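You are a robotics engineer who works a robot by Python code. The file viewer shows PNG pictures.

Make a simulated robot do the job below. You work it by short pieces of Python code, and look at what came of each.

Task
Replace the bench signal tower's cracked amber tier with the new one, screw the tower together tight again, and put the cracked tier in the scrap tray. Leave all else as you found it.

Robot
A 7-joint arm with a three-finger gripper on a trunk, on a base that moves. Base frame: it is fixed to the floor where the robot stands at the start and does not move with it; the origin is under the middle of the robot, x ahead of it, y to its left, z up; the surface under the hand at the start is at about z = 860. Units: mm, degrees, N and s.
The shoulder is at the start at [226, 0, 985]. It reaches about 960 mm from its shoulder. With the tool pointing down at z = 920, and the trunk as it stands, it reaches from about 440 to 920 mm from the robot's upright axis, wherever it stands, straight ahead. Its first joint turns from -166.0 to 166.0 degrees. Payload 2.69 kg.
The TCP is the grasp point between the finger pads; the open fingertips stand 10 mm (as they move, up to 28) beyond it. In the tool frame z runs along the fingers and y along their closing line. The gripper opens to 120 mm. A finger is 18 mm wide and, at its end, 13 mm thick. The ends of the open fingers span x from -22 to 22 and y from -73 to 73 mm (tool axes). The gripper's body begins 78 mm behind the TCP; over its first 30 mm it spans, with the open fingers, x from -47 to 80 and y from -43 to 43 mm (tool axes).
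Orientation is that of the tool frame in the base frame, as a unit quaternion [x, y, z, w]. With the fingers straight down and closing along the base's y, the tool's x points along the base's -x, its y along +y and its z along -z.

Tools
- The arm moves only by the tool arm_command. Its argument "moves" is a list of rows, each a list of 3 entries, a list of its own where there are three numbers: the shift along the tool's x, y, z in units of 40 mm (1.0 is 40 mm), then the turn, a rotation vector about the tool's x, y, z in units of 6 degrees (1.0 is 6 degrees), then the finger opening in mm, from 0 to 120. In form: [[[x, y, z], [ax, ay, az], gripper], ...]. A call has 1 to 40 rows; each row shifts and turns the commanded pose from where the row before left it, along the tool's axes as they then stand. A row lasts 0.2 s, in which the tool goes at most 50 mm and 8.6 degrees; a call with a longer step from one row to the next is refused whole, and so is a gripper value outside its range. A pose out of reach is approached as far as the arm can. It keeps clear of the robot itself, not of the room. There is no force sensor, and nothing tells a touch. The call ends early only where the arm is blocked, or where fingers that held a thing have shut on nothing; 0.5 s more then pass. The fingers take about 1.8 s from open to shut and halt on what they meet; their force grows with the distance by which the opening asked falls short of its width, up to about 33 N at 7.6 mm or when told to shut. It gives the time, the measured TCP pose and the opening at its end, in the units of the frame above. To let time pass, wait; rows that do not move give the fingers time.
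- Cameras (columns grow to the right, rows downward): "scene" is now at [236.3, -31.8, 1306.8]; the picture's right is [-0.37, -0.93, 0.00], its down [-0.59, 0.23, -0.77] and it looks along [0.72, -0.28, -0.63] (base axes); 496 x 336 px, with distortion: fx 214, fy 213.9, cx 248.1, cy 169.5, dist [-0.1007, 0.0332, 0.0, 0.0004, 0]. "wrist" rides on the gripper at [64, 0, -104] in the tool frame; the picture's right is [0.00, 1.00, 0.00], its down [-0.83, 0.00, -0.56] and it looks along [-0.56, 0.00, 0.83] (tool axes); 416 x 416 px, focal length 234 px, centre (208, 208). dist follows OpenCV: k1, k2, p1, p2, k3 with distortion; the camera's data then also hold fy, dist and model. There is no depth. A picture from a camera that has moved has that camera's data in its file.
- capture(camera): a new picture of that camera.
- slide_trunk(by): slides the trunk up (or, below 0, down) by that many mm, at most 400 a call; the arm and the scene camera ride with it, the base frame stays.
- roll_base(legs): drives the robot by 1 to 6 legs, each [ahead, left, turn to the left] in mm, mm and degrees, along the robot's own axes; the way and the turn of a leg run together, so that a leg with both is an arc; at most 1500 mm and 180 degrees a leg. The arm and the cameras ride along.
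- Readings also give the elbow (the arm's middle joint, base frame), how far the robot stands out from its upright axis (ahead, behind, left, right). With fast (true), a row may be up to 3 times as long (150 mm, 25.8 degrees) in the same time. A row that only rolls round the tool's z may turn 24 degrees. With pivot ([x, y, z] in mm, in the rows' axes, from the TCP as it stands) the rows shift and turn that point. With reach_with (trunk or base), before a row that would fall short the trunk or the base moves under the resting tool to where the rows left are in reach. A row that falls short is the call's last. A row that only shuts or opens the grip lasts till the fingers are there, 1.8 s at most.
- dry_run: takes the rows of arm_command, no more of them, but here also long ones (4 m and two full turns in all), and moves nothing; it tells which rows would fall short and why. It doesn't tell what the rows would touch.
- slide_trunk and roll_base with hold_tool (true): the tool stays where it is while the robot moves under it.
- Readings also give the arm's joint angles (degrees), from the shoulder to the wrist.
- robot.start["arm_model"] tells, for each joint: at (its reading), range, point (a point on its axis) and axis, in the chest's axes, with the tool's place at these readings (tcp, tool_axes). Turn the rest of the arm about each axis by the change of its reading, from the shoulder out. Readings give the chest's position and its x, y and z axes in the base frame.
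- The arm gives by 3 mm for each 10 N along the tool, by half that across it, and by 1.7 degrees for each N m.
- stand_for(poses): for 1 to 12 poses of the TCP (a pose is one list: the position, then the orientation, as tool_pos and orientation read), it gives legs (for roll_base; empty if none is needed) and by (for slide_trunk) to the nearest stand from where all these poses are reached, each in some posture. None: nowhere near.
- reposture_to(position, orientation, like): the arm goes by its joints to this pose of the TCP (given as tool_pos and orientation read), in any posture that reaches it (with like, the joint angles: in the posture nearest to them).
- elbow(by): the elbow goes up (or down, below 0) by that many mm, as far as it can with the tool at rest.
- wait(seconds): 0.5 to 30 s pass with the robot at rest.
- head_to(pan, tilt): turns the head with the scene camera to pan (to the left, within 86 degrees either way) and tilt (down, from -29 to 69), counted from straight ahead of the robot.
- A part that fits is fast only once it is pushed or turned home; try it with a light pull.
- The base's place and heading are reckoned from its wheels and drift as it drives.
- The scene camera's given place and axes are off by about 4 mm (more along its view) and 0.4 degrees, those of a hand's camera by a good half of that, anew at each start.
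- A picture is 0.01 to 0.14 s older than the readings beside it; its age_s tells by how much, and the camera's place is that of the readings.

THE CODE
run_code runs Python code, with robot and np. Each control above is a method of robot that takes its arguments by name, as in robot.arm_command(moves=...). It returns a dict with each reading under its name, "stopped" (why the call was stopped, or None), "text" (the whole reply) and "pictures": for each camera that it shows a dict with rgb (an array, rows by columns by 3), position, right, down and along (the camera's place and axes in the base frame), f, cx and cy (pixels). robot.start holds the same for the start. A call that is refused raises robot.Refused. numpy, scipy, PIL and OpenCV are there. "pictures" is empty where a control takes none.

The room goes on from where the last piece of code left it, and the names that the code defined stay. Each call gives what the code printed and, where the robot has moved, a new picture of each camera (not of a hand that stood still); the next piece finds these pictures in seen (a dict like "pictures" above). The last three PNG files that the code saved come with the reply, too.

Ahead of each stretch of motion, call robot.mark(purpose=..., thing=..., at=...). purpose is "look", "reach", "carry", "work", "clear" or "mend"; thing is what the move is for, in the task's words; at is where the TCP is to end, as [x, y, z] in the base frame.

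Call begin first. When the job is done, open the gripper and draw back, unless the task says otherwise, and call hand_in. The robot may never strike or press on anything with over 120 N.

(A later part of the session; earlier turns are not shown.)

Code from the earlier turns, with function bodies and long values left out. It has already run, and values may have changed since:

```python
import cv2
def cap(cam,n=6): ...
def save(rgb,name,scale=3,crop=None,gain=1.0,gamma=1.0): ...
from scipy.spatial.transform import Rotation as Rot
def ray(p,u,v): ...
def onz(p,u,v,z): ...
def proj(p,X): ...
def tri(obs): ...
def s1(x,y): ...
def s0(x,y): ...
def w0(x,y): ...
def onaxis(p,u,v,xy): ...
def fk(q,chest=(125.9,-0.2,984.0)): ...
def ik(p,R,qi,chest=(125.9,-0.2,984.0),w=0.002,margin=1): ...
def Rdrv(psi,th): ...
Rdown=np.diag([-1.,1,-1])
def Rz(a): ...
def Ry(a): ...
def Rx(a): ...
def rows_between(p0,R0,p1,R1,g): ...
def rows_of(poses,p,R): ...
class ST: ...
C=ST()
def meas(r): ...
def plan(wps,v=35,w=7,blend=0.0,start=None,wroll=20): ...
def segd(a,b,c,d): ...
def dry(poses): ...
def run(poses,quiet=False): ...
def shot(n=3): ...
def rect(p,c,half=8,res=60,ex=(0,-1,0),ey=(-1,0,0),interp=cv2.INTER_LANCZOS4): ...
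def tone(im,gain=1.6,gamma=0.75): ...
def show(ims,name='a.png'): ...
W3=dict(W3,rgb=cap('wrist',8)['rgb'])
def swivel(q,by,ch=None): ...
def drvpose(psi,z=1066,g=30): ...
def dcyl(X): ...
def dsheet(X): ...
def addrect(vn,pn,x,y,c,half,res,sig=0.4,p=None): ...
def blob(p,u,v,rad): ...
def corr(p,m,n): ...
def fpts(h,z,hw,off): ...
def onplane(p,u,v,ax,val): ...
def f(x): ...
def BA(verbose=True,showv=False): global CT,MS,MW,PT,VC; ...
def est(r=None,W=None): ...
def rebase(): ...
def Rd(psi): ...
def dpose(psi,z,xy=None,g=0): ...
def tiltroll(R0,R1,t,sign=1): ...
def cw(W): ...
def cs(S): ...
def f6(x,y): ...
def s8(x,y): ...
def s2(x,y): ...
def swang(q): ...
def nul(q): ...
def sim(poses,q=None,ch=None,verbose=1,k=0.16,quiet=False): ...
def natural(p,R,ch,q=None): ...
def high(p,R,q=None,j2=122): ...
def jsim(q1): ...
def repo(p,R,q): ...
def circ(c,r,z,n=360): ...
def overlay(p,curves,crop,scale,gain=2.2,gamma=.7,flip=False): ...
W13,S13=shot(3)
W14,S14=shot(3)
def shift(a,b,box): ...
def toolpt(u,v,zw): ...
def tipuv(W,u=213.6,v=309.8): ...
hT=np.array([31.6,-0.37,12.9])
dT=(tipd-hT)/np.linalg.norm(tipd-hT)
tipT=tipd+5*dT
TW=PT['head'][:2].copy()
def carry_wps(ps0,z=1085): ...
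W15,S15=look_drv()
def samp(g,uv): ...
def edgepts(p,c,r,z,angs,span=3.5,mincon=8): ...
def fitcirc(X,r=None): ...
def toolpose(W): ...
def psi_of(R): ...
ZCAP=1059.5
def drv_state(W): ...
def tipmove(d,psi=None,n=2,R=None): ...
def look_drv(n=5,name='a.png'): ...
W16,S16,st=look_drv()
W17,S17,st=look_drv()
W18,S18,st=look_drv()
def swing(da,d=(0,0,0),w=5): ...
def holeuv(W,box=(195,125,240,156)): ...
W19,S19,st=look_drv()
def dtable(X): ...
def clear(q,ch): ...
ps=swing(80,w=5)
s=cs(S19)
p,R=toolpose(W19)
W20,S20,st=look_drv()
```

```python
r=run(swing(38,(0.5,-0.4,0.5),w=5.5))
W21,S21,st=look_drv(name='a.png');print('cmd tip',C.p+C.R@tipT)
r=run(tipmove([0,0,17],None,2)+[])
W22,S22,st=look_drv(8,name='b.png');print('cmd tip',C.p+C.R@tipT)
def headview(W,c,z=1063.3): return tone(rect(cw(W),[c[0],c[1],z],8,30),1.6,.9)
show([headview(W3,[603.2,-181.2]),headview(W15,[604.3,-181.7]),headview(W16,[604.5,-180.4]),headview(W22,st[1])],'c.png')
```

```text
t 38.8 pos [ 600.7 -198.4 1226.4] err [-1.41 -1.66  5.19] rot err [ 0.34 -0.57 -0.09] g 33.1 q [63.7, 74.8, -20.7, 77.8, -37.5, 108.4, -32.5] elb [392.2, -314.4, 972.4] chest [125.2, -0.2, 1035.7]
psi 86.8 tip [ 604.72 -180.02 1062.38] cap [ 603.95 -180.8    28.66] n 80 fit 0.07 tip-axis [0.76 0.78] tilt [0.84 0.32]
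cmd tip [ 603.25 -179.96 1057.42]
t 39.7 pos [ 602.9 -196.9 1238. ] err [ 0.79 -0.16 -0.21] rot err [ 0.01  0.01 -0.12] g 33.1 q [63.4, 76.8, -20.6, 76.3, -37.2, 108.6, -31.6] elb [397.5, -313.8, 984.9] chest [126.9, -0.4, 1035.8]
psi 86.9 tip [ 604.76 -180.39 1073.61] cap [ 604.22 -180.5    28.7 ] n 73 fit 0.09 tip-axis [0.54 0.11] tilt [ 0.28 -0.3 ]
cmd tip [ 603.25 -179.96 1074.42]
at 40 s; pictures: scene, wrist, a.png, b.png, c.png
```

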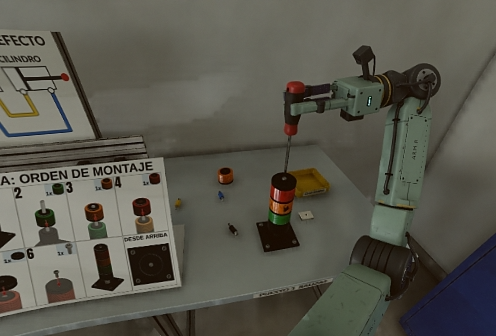

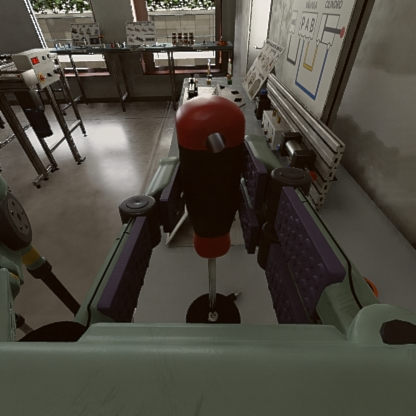

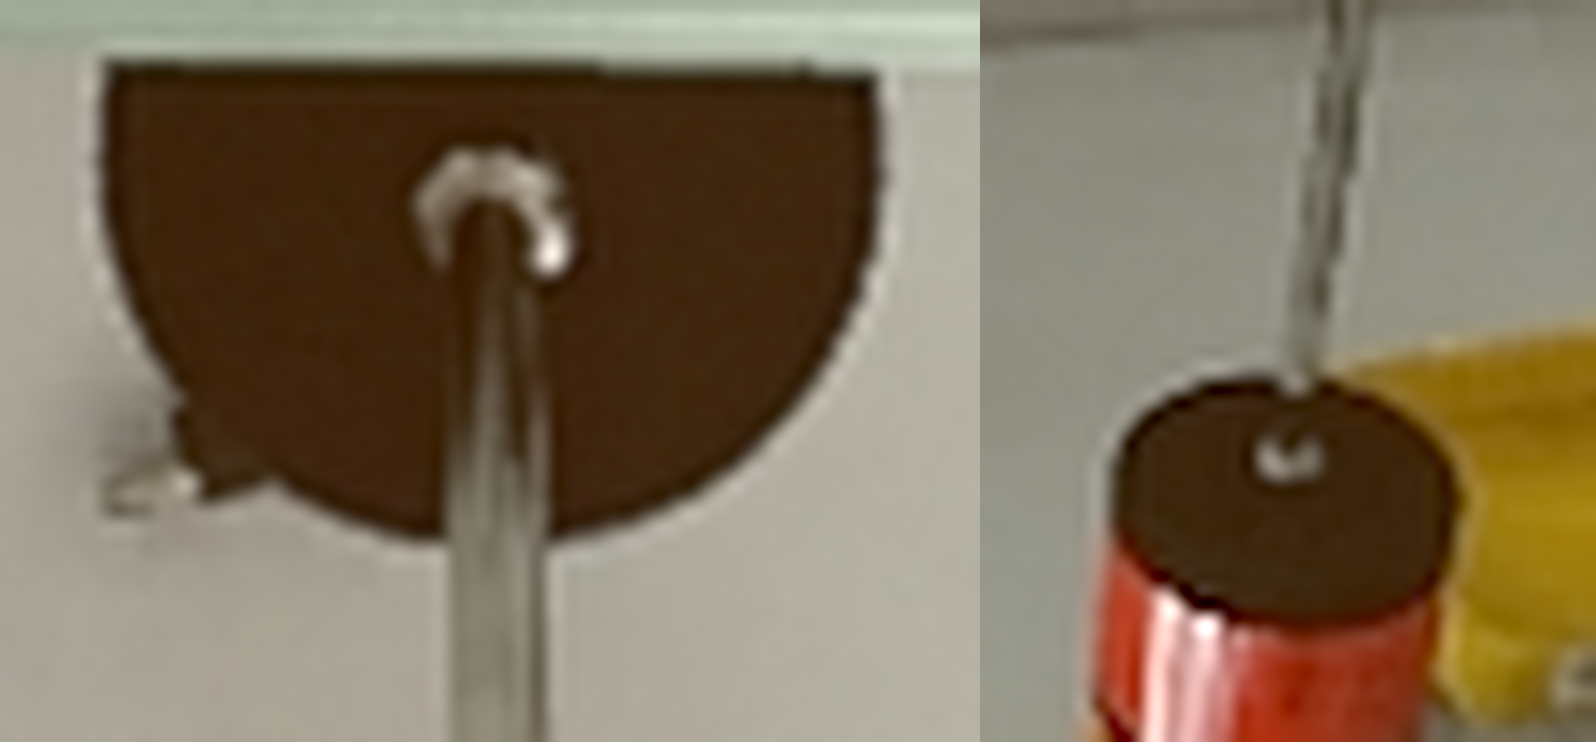

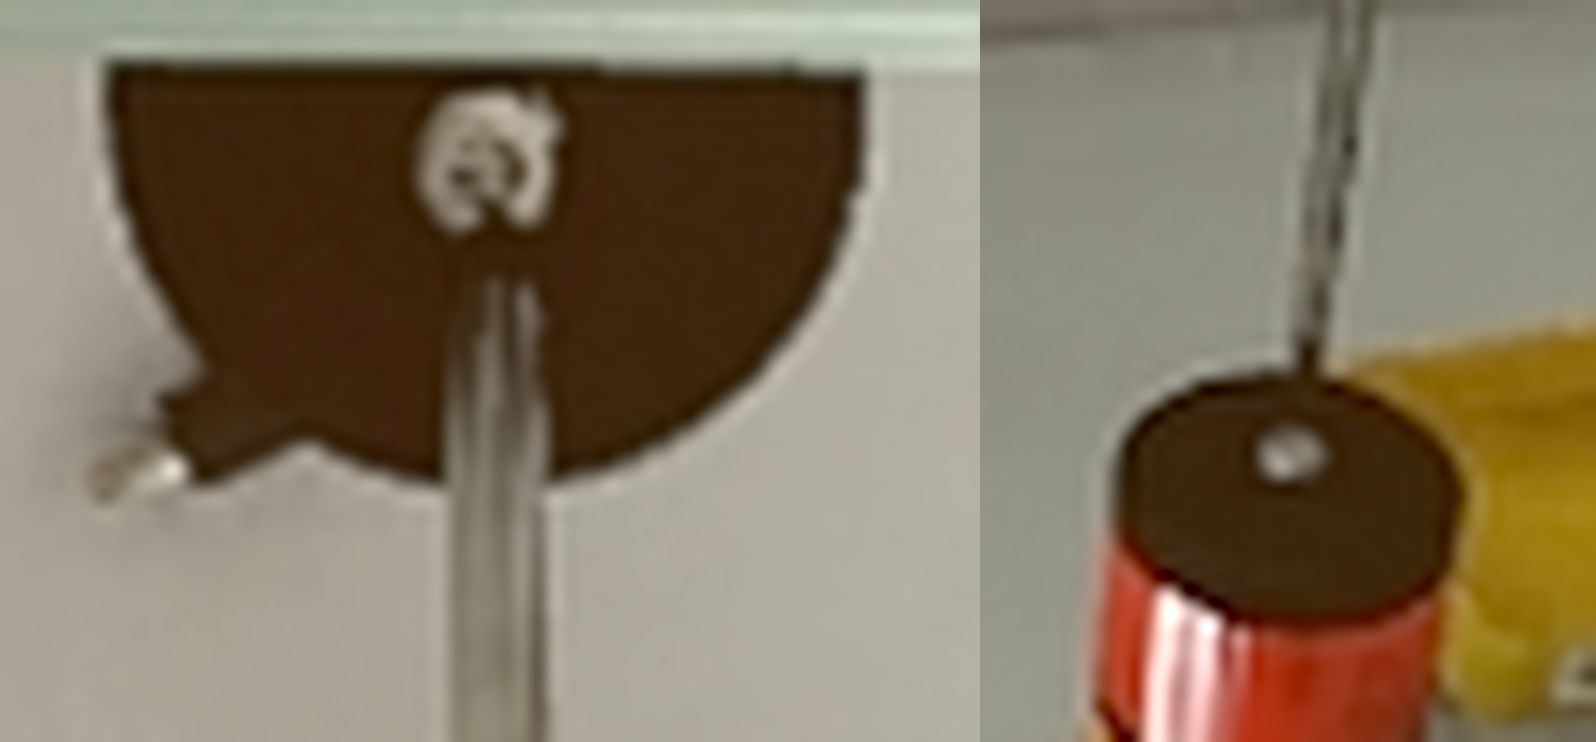

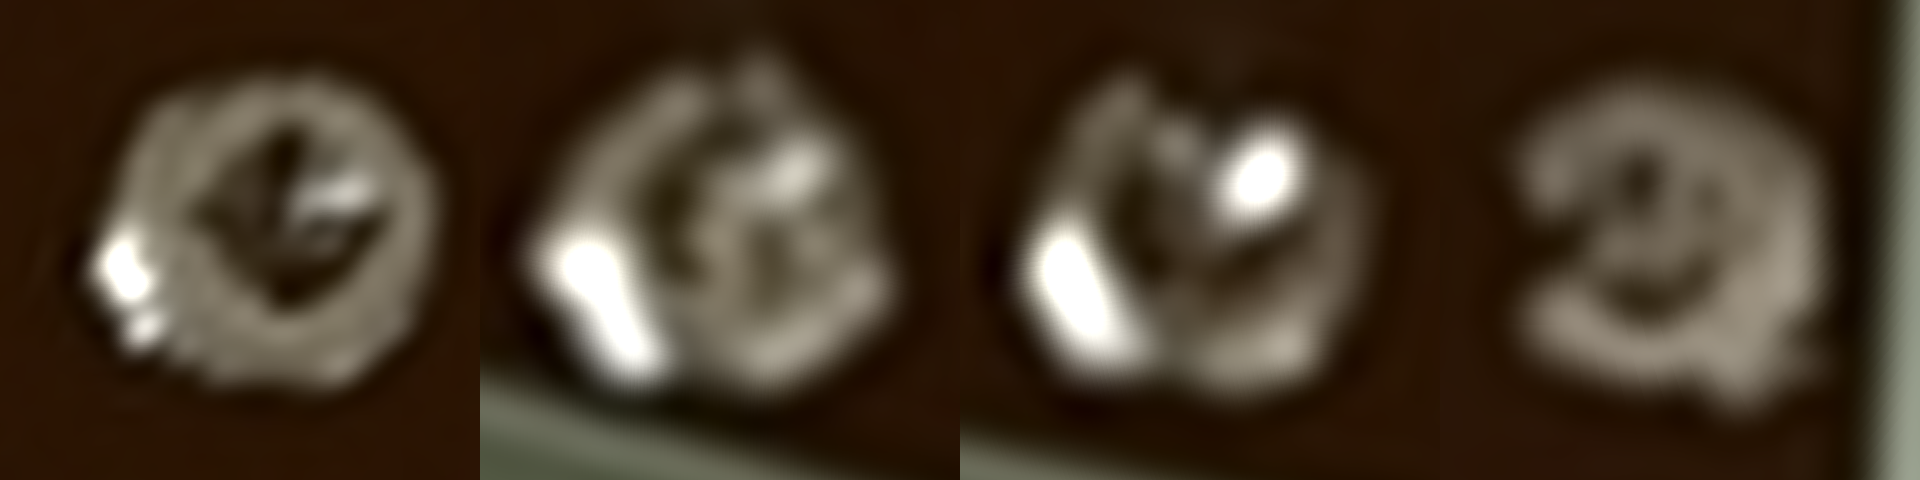

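```python
def swing2(da,dfun,w=6.5,ease=True):
    """turn about the driver's axis, tip offset dfun(u)"""
    n=int(np.ceil(abs(da)/w+ease));wt=np.ones(n)
    if ease: wt[0]=wt[-1]=.5
    t0=C.p+C.R@tipT;ax=-(C.R@dT);out=[]
    for u in np.cumsum(wt)/wt.sum():
        R=Rot.from_rotvec(ax*np.radians(da*u)).as_matrix()@C.R;out.append((t0+np.array(dfun(u))-R@tipT,R,0))
    return out
r=run(swing2(-94,lambda u:np.array([0,0,-6.5*u]),w=8.3))
W23,S23,st=look_drv(5);print('cmd tip',C.p+C.R@tipT)
show([headview(W16,[604.5,-180.4]),headview(W23,st[1])],'c.png')
```

```text
t 42.7 pos [ 586.6 -176.9 1230.9] err [ 0.02  0.74 -0.81] rot err [ 0.03 -0.1   0.01] g 33.1 q [95.6, 80.4, -30.3, 142.3, -110.3, 77.9, 46.8] elb [211.0, -361.1, 1006.3] chest [126.8, -0.4, 1035.9]
psi -6.9 tip [ 604.93 -180.88 1066.99] cap [ 604.28 -181.22   28.79] n 80 fit 0.06 tip-axis [0.65 0.34] tilt [-0.01 -0.28]
cmd tip [ 603.25 -179.96 1067.92]
at 43 s; pictures: scene, wrist, a.png, c.png
```

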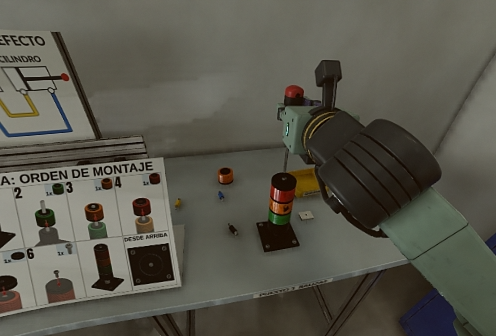

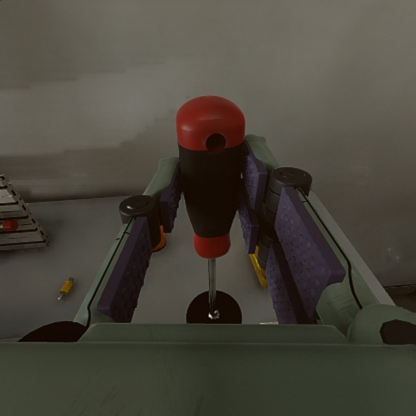

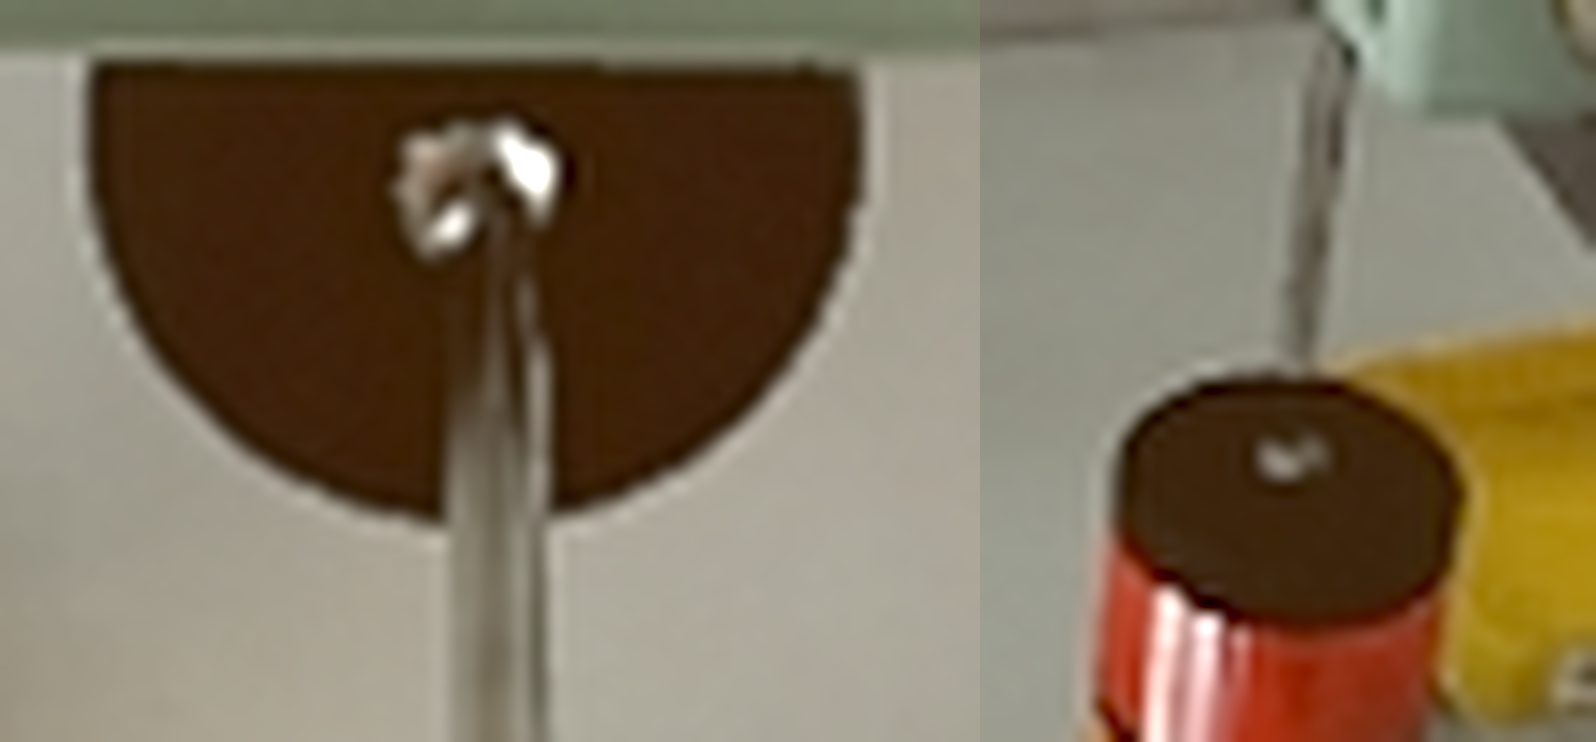

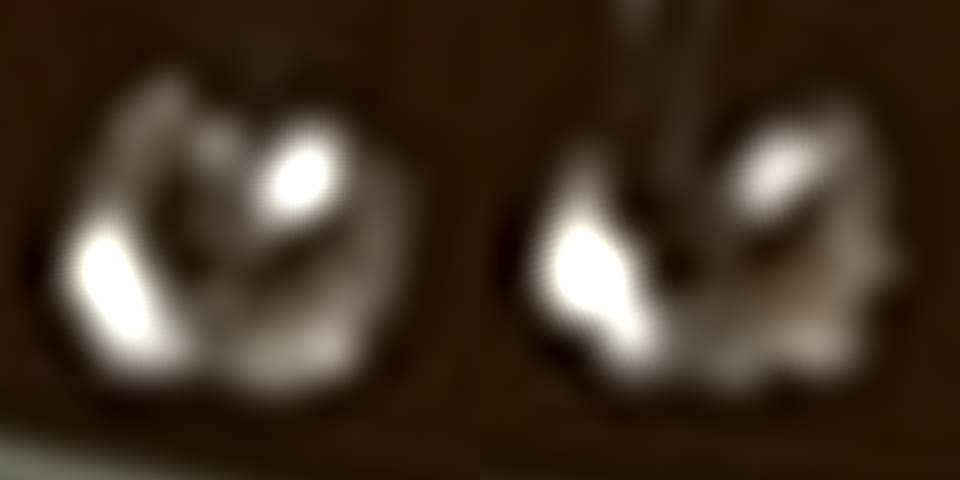

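```python
def inhand(W,pr=True):
    I=W['rgb'].astype(float);G=I[...,1];red=(I[...,0]-I[...,1])/(I.sum(2)+10)
    def edge(prof,x0):
        lo,hi=np.median(prof[:3]),np.median(prof[-3:]);t=(prof-lo)/(hi-lo);k=np.argmax(t>.5);return x0+k-1+(.5-t[k-1])/(t[k]-t[k-1])+.5
    cb=np.mean([edge(G[252:264,u],252) for u in (204,205,206,219,220)])
    bt=np.mean([edge(G[90:102,u],90) for u in range(207,215)])
    bl=np.mean([edge(G[v,171:183],171) for v in range(118,126)]);br=np.mean([edge(G[v,239:251],239) for v in range(118,126)])
    P=G[276:287,203:223].mean(0);w=np.abs(P-np.median(np.r_[P[:4],P[-4:]]));w=np.clip(w/w.max()*4-.5,0,1);su=203.5+(w*np.arange(20)).sum()/w.sum()
    out=np.array([cb,bt,(bl+br)/2,su])
    if pr:print('collar end, butt end, butt u, shaft u',out)
    return out
for W in (W13,W14,W15,W16,W17,W18,W19,W20,W21,W22,W23): inhand(W)
show([overlay(W,[],(195,245,232,326),10,2,.75,flip=True) for W in (W14,W16,W22,W23)])
```

```text
collar end, butt end, butt u, shaft u [257.25  96.34 207.55 212.99]
collar end, butt end, butt u, shaft u [257.24  96.4  207.89 213.31]
collar end, butt end, butt u, shaft u [257.12  95.68 210.34 212.32]
collar end, butt end, butt u, shaft u [257.16  95.69 210.38 212.65]
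collar end, butt end, butt u, shaft u [257.23  95.62 210.45 212.43]
collar end, butt end, butt u, shaft u [257.26  95.6  210.45 212.45]
collar end, butt end, butt u, shaft u [257.33  95.57 210.15 212.5 ]
collar end, butt end, butt u, shaft u [257.28  95.79 209.43 212.5 ]
collar end, butt end, butt u, shaft u [257.42  96.37 211.33 212.5 ]
collar end, butt end, butt u, shaft u [257.4   96.2  211.05 212.5 ]
collar end, butt end, butt u, shaft u [257.56  95.99 210.56 212.5 ]
at 43 s; pictures: a.png
```

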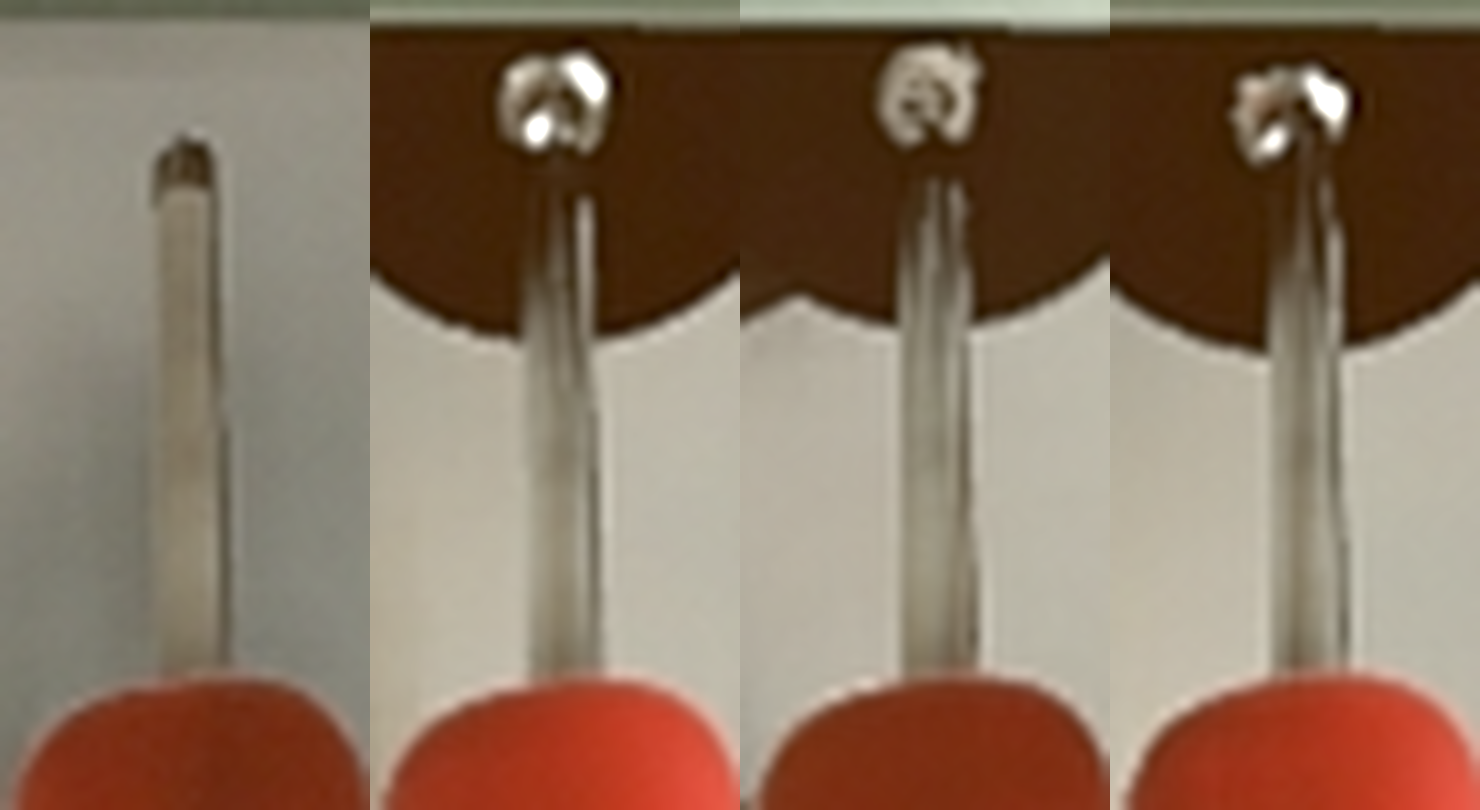

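```python
tipT=tipT+[-0.1,-0.4,-0.8];dT=(tipT-hT)/np.linalg.norm(tipT-hT)
HIST=[]
def chain(*fs):
    p,R=C.p,C.R;out=[]
    for f in fs:
        ps=f();out+=ps;C.p,C.R=ps[-1][0],ps[-1][1]
    C.p,C.R=p,R;return out
r=run(tipmove([0,-0.6,-7.8],None,2))
W24,S24,st=look_drv(4);inhand(W24)
assert np.linalg.norm(st[0][:2]-st[1][:2])<1.6
r=run(swing2(94,lambda u:(0,0,0.2*u)))
W25,S25,st=look_drv(4,'b.png');inhand(W25);print('cmd tip',C.p+C.R@tipT)
```

```text
t 43.4 pos [ 584.  -178.  1227.4] err [-2.58  0.24  3.49] rot err [-0.25 -0.66 -0.06] g 33.1 q [96.0, 79.1, -30.7, 143.2, -111.1, 77.4, 46.4] elb [206.4, -358.3, 997.0] chest [125.8, 1.0, 1037.0]
psi -6.8 tip [ 603.97 -180.24 1062.89] cap [ 603.97 -179.86   28.75] n 80 fit 0.06 tip-axis [-0.   -0.38] tilt [ 0.45 -0.32]
collar end, butt end, butt u, shaft u [257.59  95.98 210.6  212.5 ]
t 46.9 pos [ 603.  -197.2 1226.7] err [ 0.94 -0.05  2.7 ] rot err [ 0.08 -0.23 -0.46] g 33.1 q [65.2, 75.5, -23.1, 77.8, -36.0, 107.2, -33.4] elb [389.2, -315.3, 978.4] chest [126.1, 0.9, 1036.7]
psi 86.7 tip [ 603.99 -179.06 1063.6 ] cap [ 603.43 -180.05   28.78] n 75 fit 0.07 tip-axis [0.56 0.99] tilt [0.38 0.22]
collar end, butt end, butt u, shaft u [257.99  95.87 211.47 212.  ]
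cmd tip [ 602.5  -180.06 1060.33]
at 47 s; pictures: scene, wrist, a.png, b.png
```

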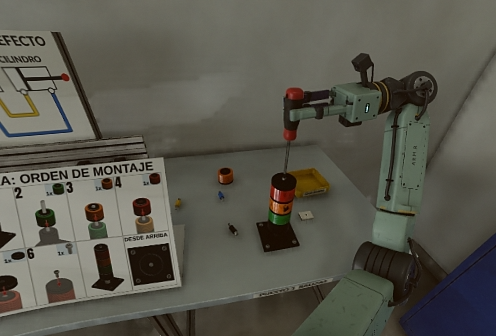

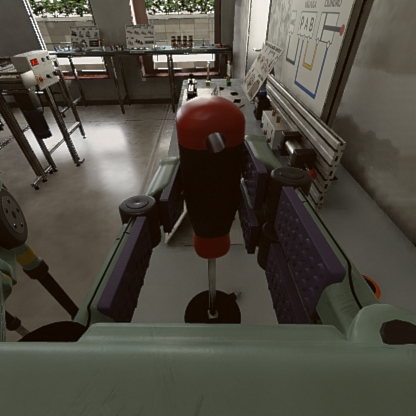

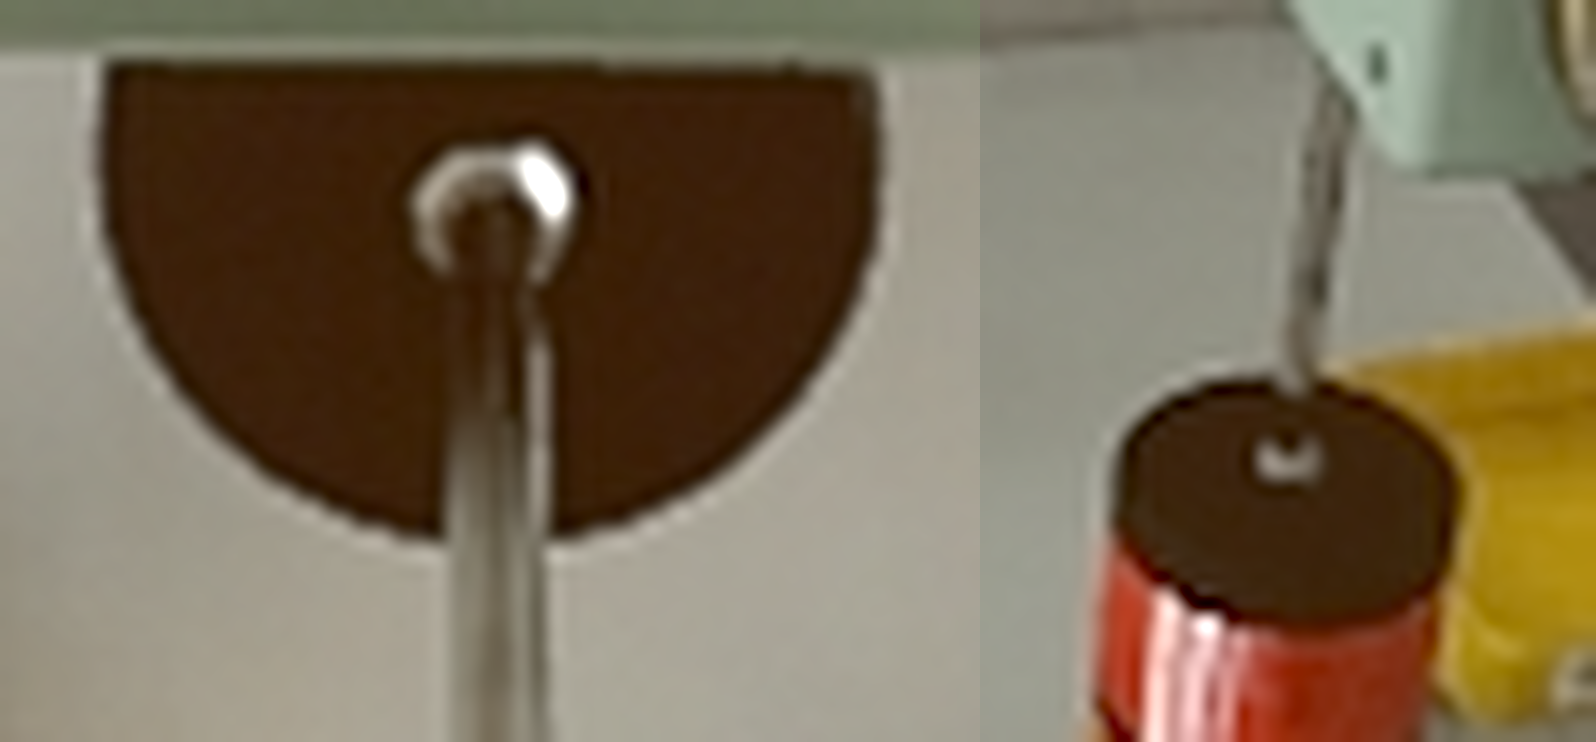

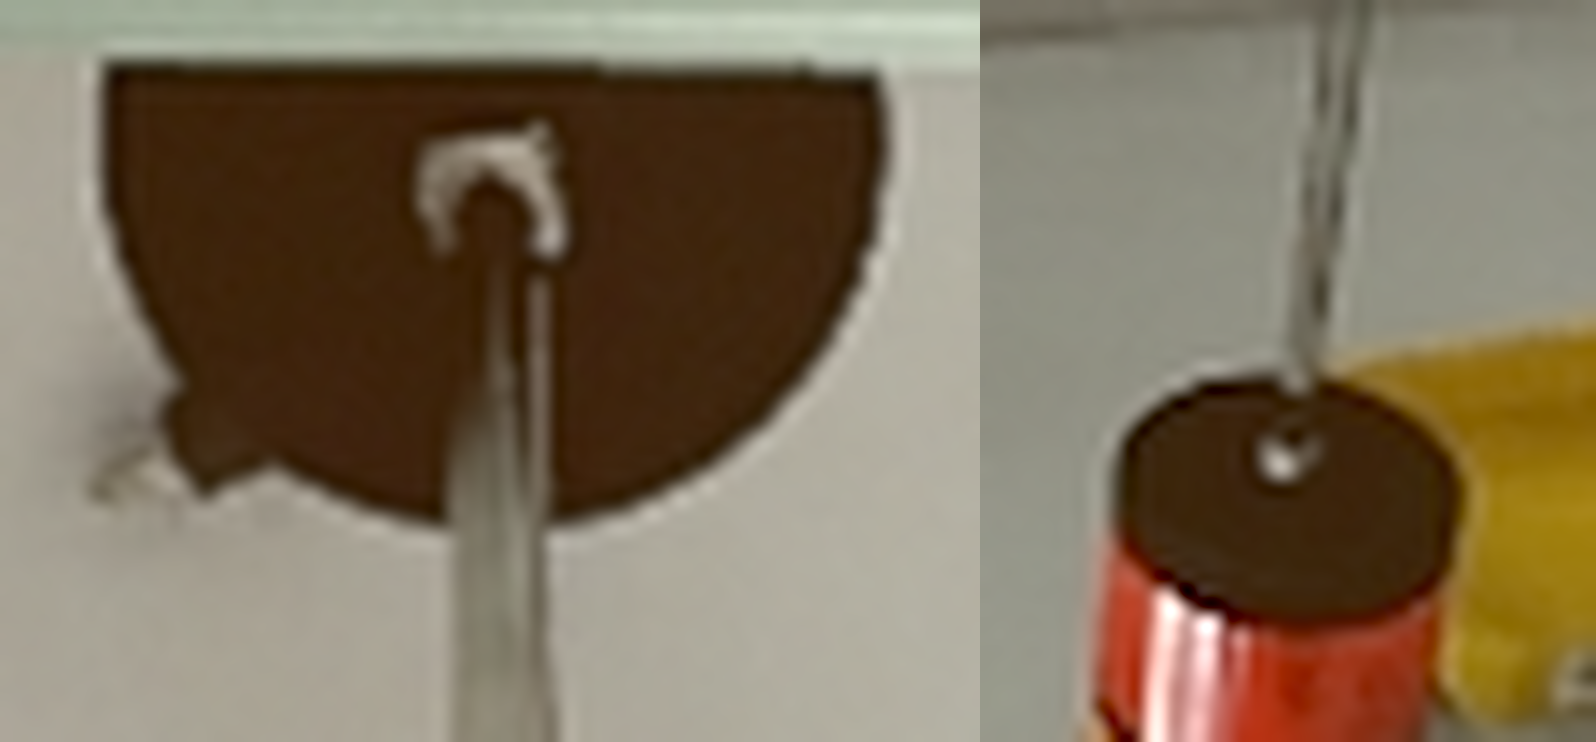

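```python
def state(W,zcap=None):
    p,R=toolpose(W);ps=psi_of(R);tip=p+R@tipT
    c,e,n=fitcirc(edgepts(cw(W),TW,29,zcap or ZCAP,ps+np.r_[-92:-12:2,14:94:2],span=5,mincon=10))
    return tip,c,R,e
def seated_update(W,gain=0.8):
    global tipT,dT
    tip,c,R,e=state(W);d=R.T@np.r_[c[:2]-tip[:2],0]
    print('  seated: psi %.1f z %.2f'%(psi_of(R),tip[2]),'off(tool)',d,'r %.2f'%c[2],inhand(W,False))
    ok=np.linalg.norm(d)<2.0
    if ok: tipT=tipT+gain*d;dT=(tipT-hT)/np.linalg.norm(tipT-hT)
    return ok
def panel(W,S):
    u,v=proj(cs(S),[*TW,1066]).astype(int)
    return np.vstack([overlay(W,[],(195,295,232,326),10,1.8,.75,flip=True),overlay(S,[],(265,155,302,200),10,1.4,.7)])
seated_update(W25)
ZC=1063.0;TURN=188
def cycle(sign=1,ang=94,rise=0.2):
    global ZC,TURN
    z=(C.p+C.R@tipT)[2]
    run(chain(lambda:tipmove([0,0,ZC+4.5-z],psi_of(C.R),2),lambda:swing2(-sign*ang,lambda u:(0,0,2.5*np.sin(np.pi*u)+1.0*u),w=8.3)),quiet=True)
    Wa,Sa=shot(3);tip,c,R,e=state(Wa);d=c[:2]-tip[:2];print('hover z %.2f'%tip[2],'off',d,'t',C.r['clock'])
    assert np.linalg.norm(d)<4 and not C.stop
    back=-0.7*np.r_[C.R[:2,2],0]
    run(chain(lambda:tipmove([*d,-2.5],None,1),lambda:tipmove([0,0,-5.5],None,2),lambda:swing2(sign*ang,lambda u:np.array([0,0,rise*u])+Rz(sign*ang*u)@back*min(1,u*8))))
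    Wb,Sb=shot(3);ok=seated_update(Wb);ZC+=rise;TURN+=sign*90
    HIST.append((TURN,Wa,Sa,Wb,Sb));return ok
ims=[]
for i in range(2):
    ok=cycle();h=HIST[-1];ims+=[panel(h[1],h[2]),panel(h[3],h[4])]
    if not ok:break
show(ims);print(TURN,tipT)
```

```text
seated: psi 86.7 z 1063.60 off(tool) [-0.13 -0.5  -1.02] r 28.78 [257.99  95.87 211.47 212.  ]
hover z 1068.27 off [ 0.88 -0.16] t 50.4
t 54.4 pos [ 601.2 -199.3 1227.6] err [-0.74 -1.04  3.27] rot err [ 0.16 -0.27 -0.43] g 33.1 q [66.9, 76.1, -25.6, 77.6, -34.1, 106.4, -35.2] elb [379.1, -322.5, 979.7] chest [126.3, -0.2, 1036.1]
  seated: psi 86.8 z 1063.89 off(tool) [ 0.11 -0.38  0.98] r 28.81 [257.49  95.61 211.77 212.  ]
hover z 1069.09 off [0.05 0.13] t 57.8
t 62.0 pos [ 601.2 -199.4 1229.1] err [-0.57 -1.26  4.5 ] rot err [-0.06 -0.38 -0.08] g 33.1 q [68.3, 77.4, -28.1, 77.2, -32.3, 105.9, -37.0] elb [371.7, -325.0, 985.7] chest [126.3, -0.3, 1035.8]
  seated: psi 87.1 z 1063.85 off(tool) [ 0.12 -0.06  0.98] r 28.73 [257.24  97.25 211.43 212.  ]
368 [-160.27    2.61   37.53]
at 62 s; pictures: scene, wrist, a.png
```

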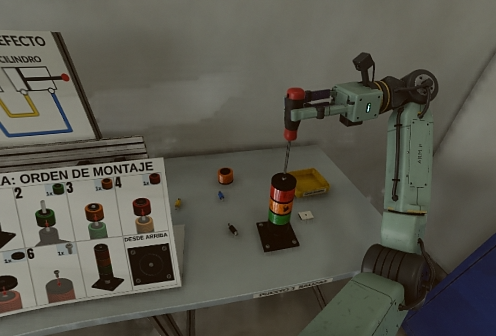

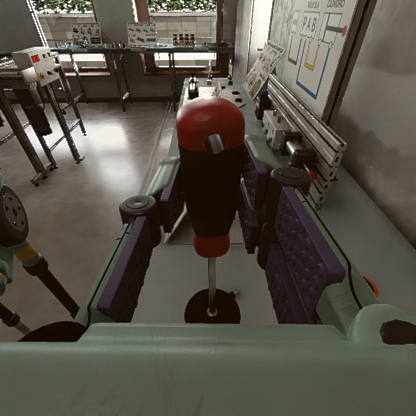

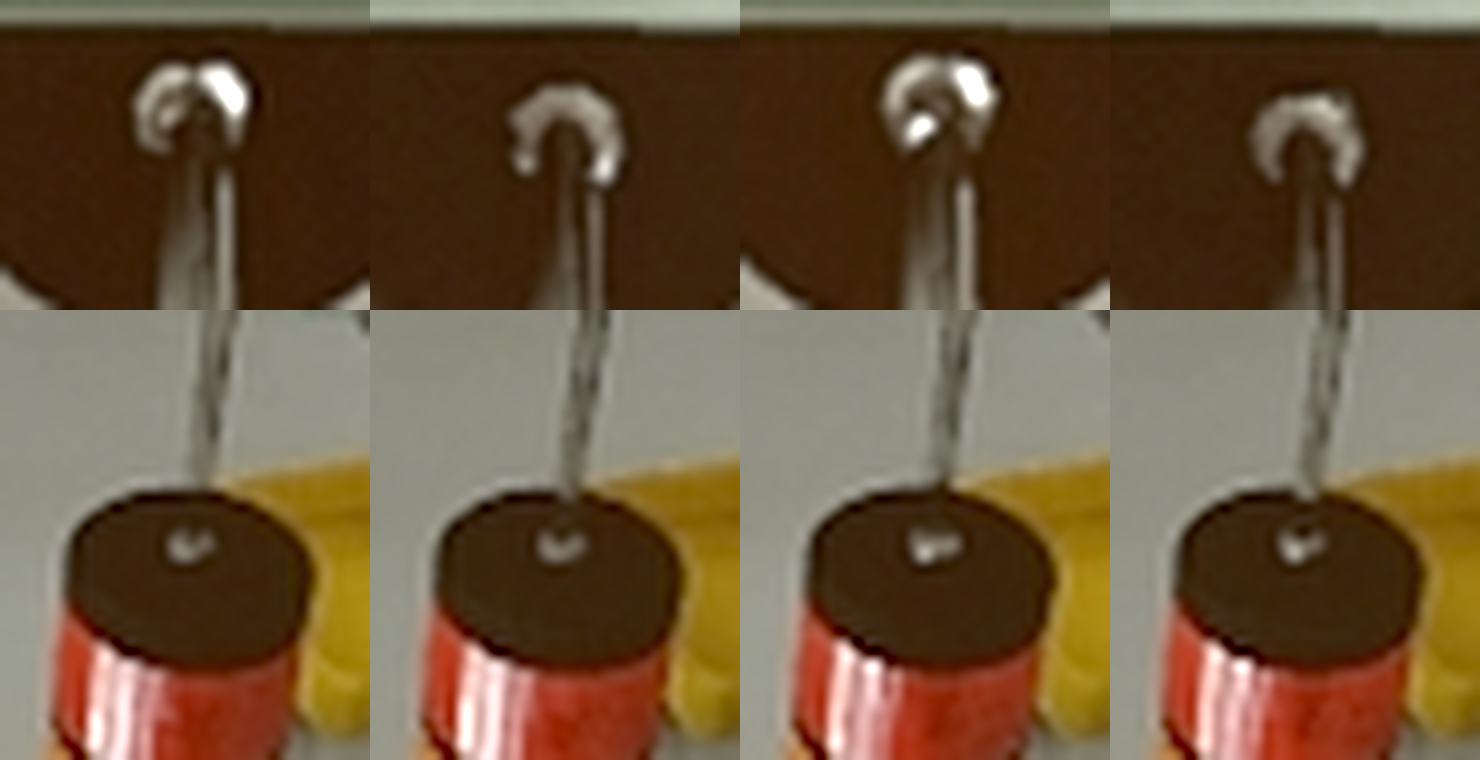

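```python
def ecc(a,b,box,ch=1):
    A=a['rgb'][box[1]:box[3],box[0]:box[2],ch].astype(np.float32);B=b['rgb'][...,ch].astype(np.float32)
    M=np.array([[1,0,box[0]],[0,1,box[1]]],np.float32)
    cc,M=cv2.findTransformECC(A,B,M,cv2.MOTION_TRANSLATION,(3,100,1e-6),None,3);return M[:,2]-box[:2]
k=(proj(cs(S21),[*TW,1160])-proj(cs(S21),[*TW,1161]))[1];print('px/mm',k)
for t,S in [(188,S25)]+[(h[0],h[4]) for h in HIST]:
    a=ecc(S21,S,(281,116,302,140));b=ecc(S21,S,(262,180,300,230));c=ecc(S21,S,(283,77,308,90));print(t,a,b,c,'rise %.2f'%(-(a-b)[1]/k))
```

```text
px/mm 0.43409368174374663
188 [-0.52 -0.84] [0.05 0.03] [-0.76 -0.57] rise 1.99
278 [ 0.3  -0.61] [0.08 0.22] [ 0.36 -0.37] rise 1.91
368 [ 0.24 -0.8 ] [0.08 0.08] [ 0.25 -0.56] rise 2.03
at 62 s; pictures: none, as the robot has not moved
```

```python
def hv(W,z=1063.3,res=16):
    tip,c,R,e=state(W);a=np.radians(psi_of(R));f=np.array([np.cos(a),np.sin(a),0])
    im=rect(cw(W),[c[0],c[1],z],9,res,np.cross(f,[0,0,1]),-f)
    g=im[...,1];prof=g[:,int(6.5*res):int(11.5*res)].mean(1)[9*res:];bg=prof[-res:].min();pk=prof[:6*res].max();k=np.where(prof[:8*res]>(pk+bg)/2)[0][-1]
    o=tone(im,1.8,.8).copy();cv2.circle(o,(9*res,9*res),5*res,(0,255,255),1);return o,k/res
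A=[hv(W) for W in [W16,W23]+[h[1] for h in HIST]];B=[hv(W) for W in [W21,W25]+[h[3] for h in HIST]]
print([a[1] for a in A],[a[1] for a in B])
show(np.vstack([np.hstack([a[0] for a in A]),np.hstack([a[0] for a in B])]))
for W in [W17,W18,W19,W20,W21,W24,W25]+[h[3] for h in HIST]:
    tip,c,R,e=state(W);m=W['meas'];print('%.0f'%psi_of(R),'cam z %.2f'%tip[2],'meas z %.2f'%(m[0]+m[1]@tipT)[2],'fk %.2f'%(lambda f:(f[0]+f[1]@tipT)[2])(fk(W['q'],(126,0,1036))),'r %.3f'%c[2])
```

```text
[np.float64(4.5), np.float64(4.5625), np.float64(4.1875), np.float64(4.375)] [np.float64(4.5), np.float64(4.125), np.float64(4.1875), np.float64(4.0)]
-11 cam z 1062.19 meas z 1062.71 fk 1063.10 r 28.636
-7 cam z 1061.89 meas z 1062.04 fk 1062.84 r 28.649
13 cam z 1061.75 meas z 1063.12 fk 1063.01 r 28.608
49 cam z 1062.89 meas z 1062.79 fk 1063.21 r 28.748
87 cam z 1062.38 meas z 1062.74 fk 1063.05 r 28.662
-7 cam z 1062.90 meas z 1063.84 fk 1063.34 r 28.750
87 cam z 1063.61 meas z 1063.07 fk 1064.25 r 28.779
87 cam z 1063.90 meas z 1064.03 fk 1063.62 r 28.812
87 cam z 1063.85 meas z 1065.39 fk 1065.23 r 28.726
at 62 s; pictures: a.png
```

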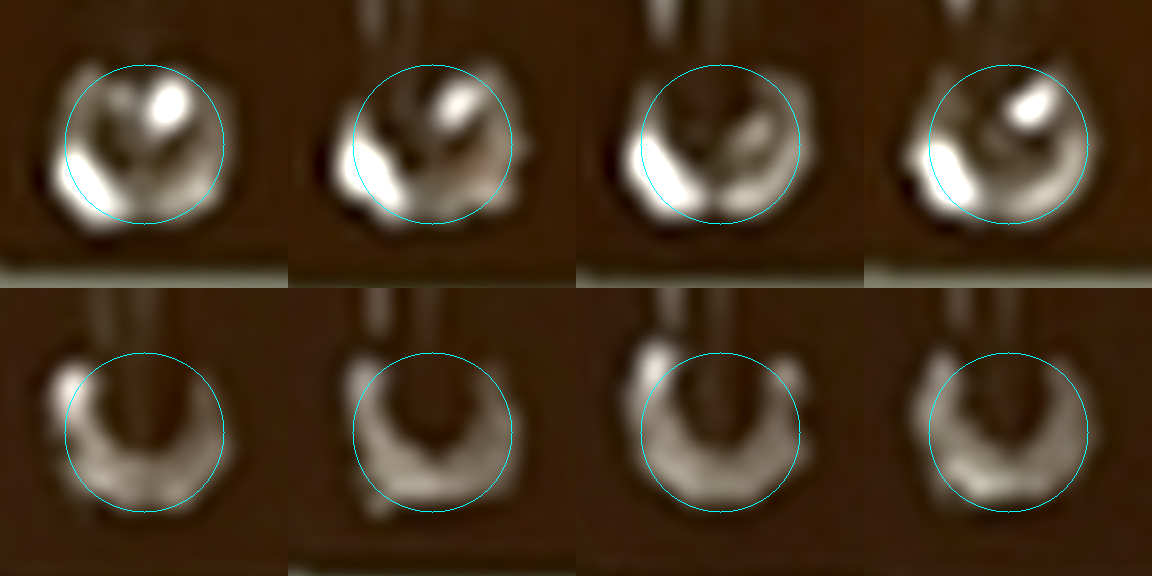

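```python
im=tone(rect(cs(S22),(680,-300,861),(350,250),2),1.5,.8).copy()
for x in range(450,931,50): cv2.line(im,(0,int((930-x)*2)),(12,int((930-x)*2)),(255,0,0),1);cv2.putText(im,str(x),(14,int((930-x)*2)+4),0,.4,(255,0,0))
for y in range(-650,51,50): cv2.line(im,(int((50-y)*2),0),(int((50-y)*2),12),(255,0,0),1);cv2.putText(im,str(y),(int((50-y)*2)-15,24),0,.4,(255,0,0))
show(im)
Rlay=Rz(-90)@Ry(-4.3)@Rdown;PL=np.array([535,-355,890.6])
wps=[(C.p+[0,0,14],C.R,0),(C.p+[-30,-90,10],Rx(-22)@C.R,0),(PL+[0,-5,130],Rx(14)@Rlay,0),(PL+[0,0,45],Rlay,0),(PL+[0,0,6],Rlay,0)]
pl=chain(lambda:tipmove([0,0,9],psi_of(C.R),2),lambda:plan([(C.p+[0,0,14],C.R,0)]+wps[1:],blend=.7,v=30))
q=sim(pl,verbose=2);print(dry(pl))
print([(p+R@tipT).round(0) for p,R,g in pl])
```

```text
0 [ 602. -198. 1229.] [ 66.  77. -25.  77. -34. 107. -35.] e0.0 elb [ 384. -322.  983.] tow 138 sheet 61
2 [ 599. -205. 1239.] [ 64.  78. -21.  74. -37. 111. -33.] e0.0 elb [ 397. -317.  995.] tow 138 sheet 64
4 [ 584. -252. 1240.] [ 81.  98. -52.  63. -19. 115. -57.] e0.0 elb [ 310. -344. 1109.] tow 188 sheet 207
6 [ 569. -293. 1215.] [ 91. 123. -91.  62.   0. 115. -91.] e14.4 elb [ 254. -302. 1234.] tow 192 sheet 228
8 [ 559. -313. 1162.] [ 92. 123. -90.  64. -15. 115. -97.] e0.0 elb [ 250. -305. 1230.] tow 179 sheet 228
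10 [ 550. -331. 1108.] [ 94. 110. -72.  74. -42. 115. -89.] e0.0 elb [ 234. -337. 1167.] tow 156 sheet 228
12 [ 541. -349. 1054.] [ 96. 101. -66.  85. -60. 115. -87.] e0.0 elb [ 221. -352. 1121.] tow 133 sheet 222
14 [ 535. -358.  998.] [ 99.  96. -66.  97. -74. 113. -86.] e0.0 elb [ 205. -358. 1086.] tow 89 sheet 170
16 [ 535. -356.  940.] [101.  92. -71. 107. -85. 108. -83.] e0.0 elb [ 192. -360. 1061.] tow 62 sheet 112
18 [ 535. -355.  897.] [102.  91. -76. 111. -88. 103. -82.] e0.0 elb [ 183. -359. 1051.] tow 58 sheet 69
   min clear [58.42 58.06] max err 14.4
would fall short: row 6, 7, 8 (row 6: joint 6 at its end (1 is at the shoulder); short by 16.0 mm and 4.0 degrees; another posture of the arm reaches the last pose; with reach_with the robot looks for a place from which the rows are in reach)
[array([ 603., -181., 1065.]), array([ 603., -181., 1070.]), array([ 600., -193., 1075.]), array([ 593., -229., 1078.]), array([ 585., -273., 1076.]), array([ 576., -316., 1072.]), array([ 570., -350., 1060.]), array([ 565., -378., 1042.]), array([ 560., -403., 1024.]), array([ 555., -427., 1008.]), array([ 551., -450.,  994.]), array([ 547., -471.,  981.]), array([ 543., -490.,  969.]), array([ 539., -506.,  957.]), array([ 538., -514.,  944.]), array([ 538., -516.,  928.]), array([ 538., -517.,  910.]), array([ 538., -518.,  885.]), array([ 538., -518.,  871.])]
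at 62 s; pictures: scene, wrist, a.png
```

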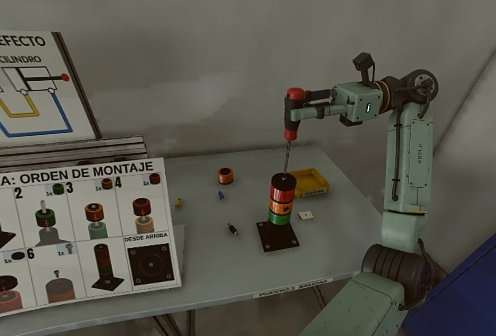

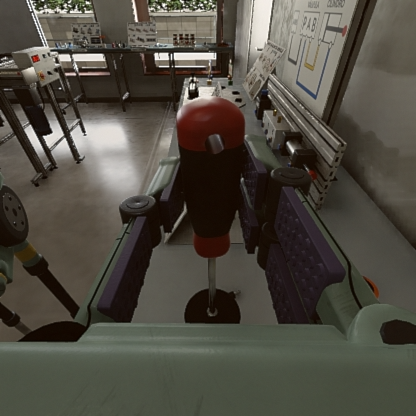

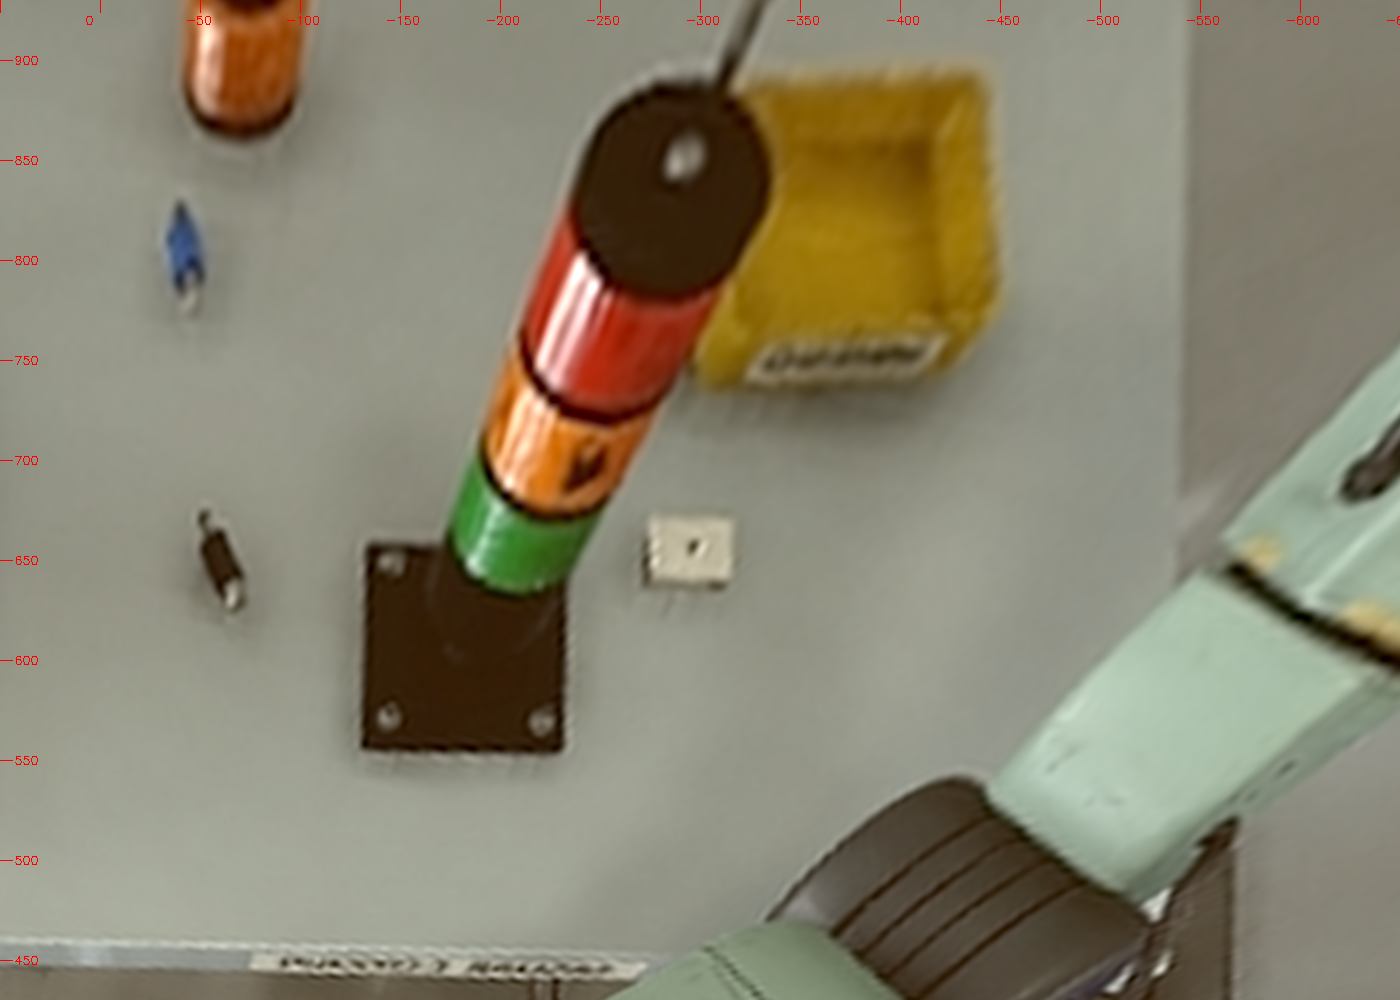

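```python
PL=np.array([550,-345,890.6])
robot.mark(purpose="carry",thing="screwdriver",at=list(PL))
r=run(chain(lambda:tipmove([0,0,10],psi_of(C.R),2),lambda:tipmove([0,-2,12],psi_of(C.R)-4,1)))
W26,S26,st=look_drv(4);inhand(W26)
rebase()
wps=[(C.p+[-35,-70,0],Rx(-8)@Rz(-12)@C.R,0),([552,-315,1130],Rz(-14)@Rx(48)@Rlay,0),(PL+[0,0,130],Rx(14)@Rlay,0),(PL+[0,0,45],Rlay,0),(PL+[0,0,8],Rlay,0)]
pl=plan(wps,blend=.7,v=30)
q=sim(pl,verbose=3);print(dry(pl),min(dcyl((p+R@(tipT-s*dT))[None])[0] for p,R,g in pl for s in (0,40,80)))
```

```text
t 63.0 pos [ 601.6 -198.1 1245.1] err [ 0.95  1.27 -1.57] rot err [0.09 0.02 0.05] g 33.1 q [69.4, 78.9, -27.5, 77.9, -33.3, 103.2, -35.0] elb [368.4, -330.5, 997.0] chest [126.8, -0.2, 1035.7]
psi 83.7 tip [ 603.78 -181.23 1082.57] cap [ 603.59 -180.56   28.77] n 73 fit 0.07 tip-axis [ 0.19 -0.66] tilt [ 0.14 -0.08]
collar end, butt end, butt u, shaft u [257.35  93.03 212.12 211.97]
0 [ 595. -211. 1246.] [ 69.  79. -24.  78. -36. 105. -34.] e0.0 elb [ 367. -331.  996.] tow 161 sheet 81
3 [ 564. -275. 1225.] [ 76.  82. -23.  74. -44. 115. -37.] e0.0 elb [ 327. -347. 1019.] tow 192 sheet 123
6 [ 555. -306. 1152.] [ 92.  95. -52.  74. -39. 115. -62.] e0.0 elb [ 245. -358. 1088.] tow 170 sheet 227
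9 [ 551. -327. 1087.] [ 95.  99. -62.  81. -51. 115. -76.] e0.0 elb [ 229. -354. 1111.] tow 142 sheet 227
12 [ 550. -342. 1025.] [ 95.  96. -63.  92. -69. 115. -83.] e0.0 elb [ 227. -358. 1092.] tow 96 sheet 196
15 [ 550. -345.  942.] [ 98.  92. -70. 107. -85. 109. -81.] e0.0 elb [ 210. -361. 1057.] tow 45 sheet 114
17 [ 550. -345.  899.] [100.  91. -76. 110. -89. 104. -80.] e0.0 elb [ 200. -361. 1050.] tow 42 sheet 71
   min clear [41.96 70.76] max err 0.0
every row is in reach 17.649578439121797
at 63 s; pictures: scene, wrist, a.png
```

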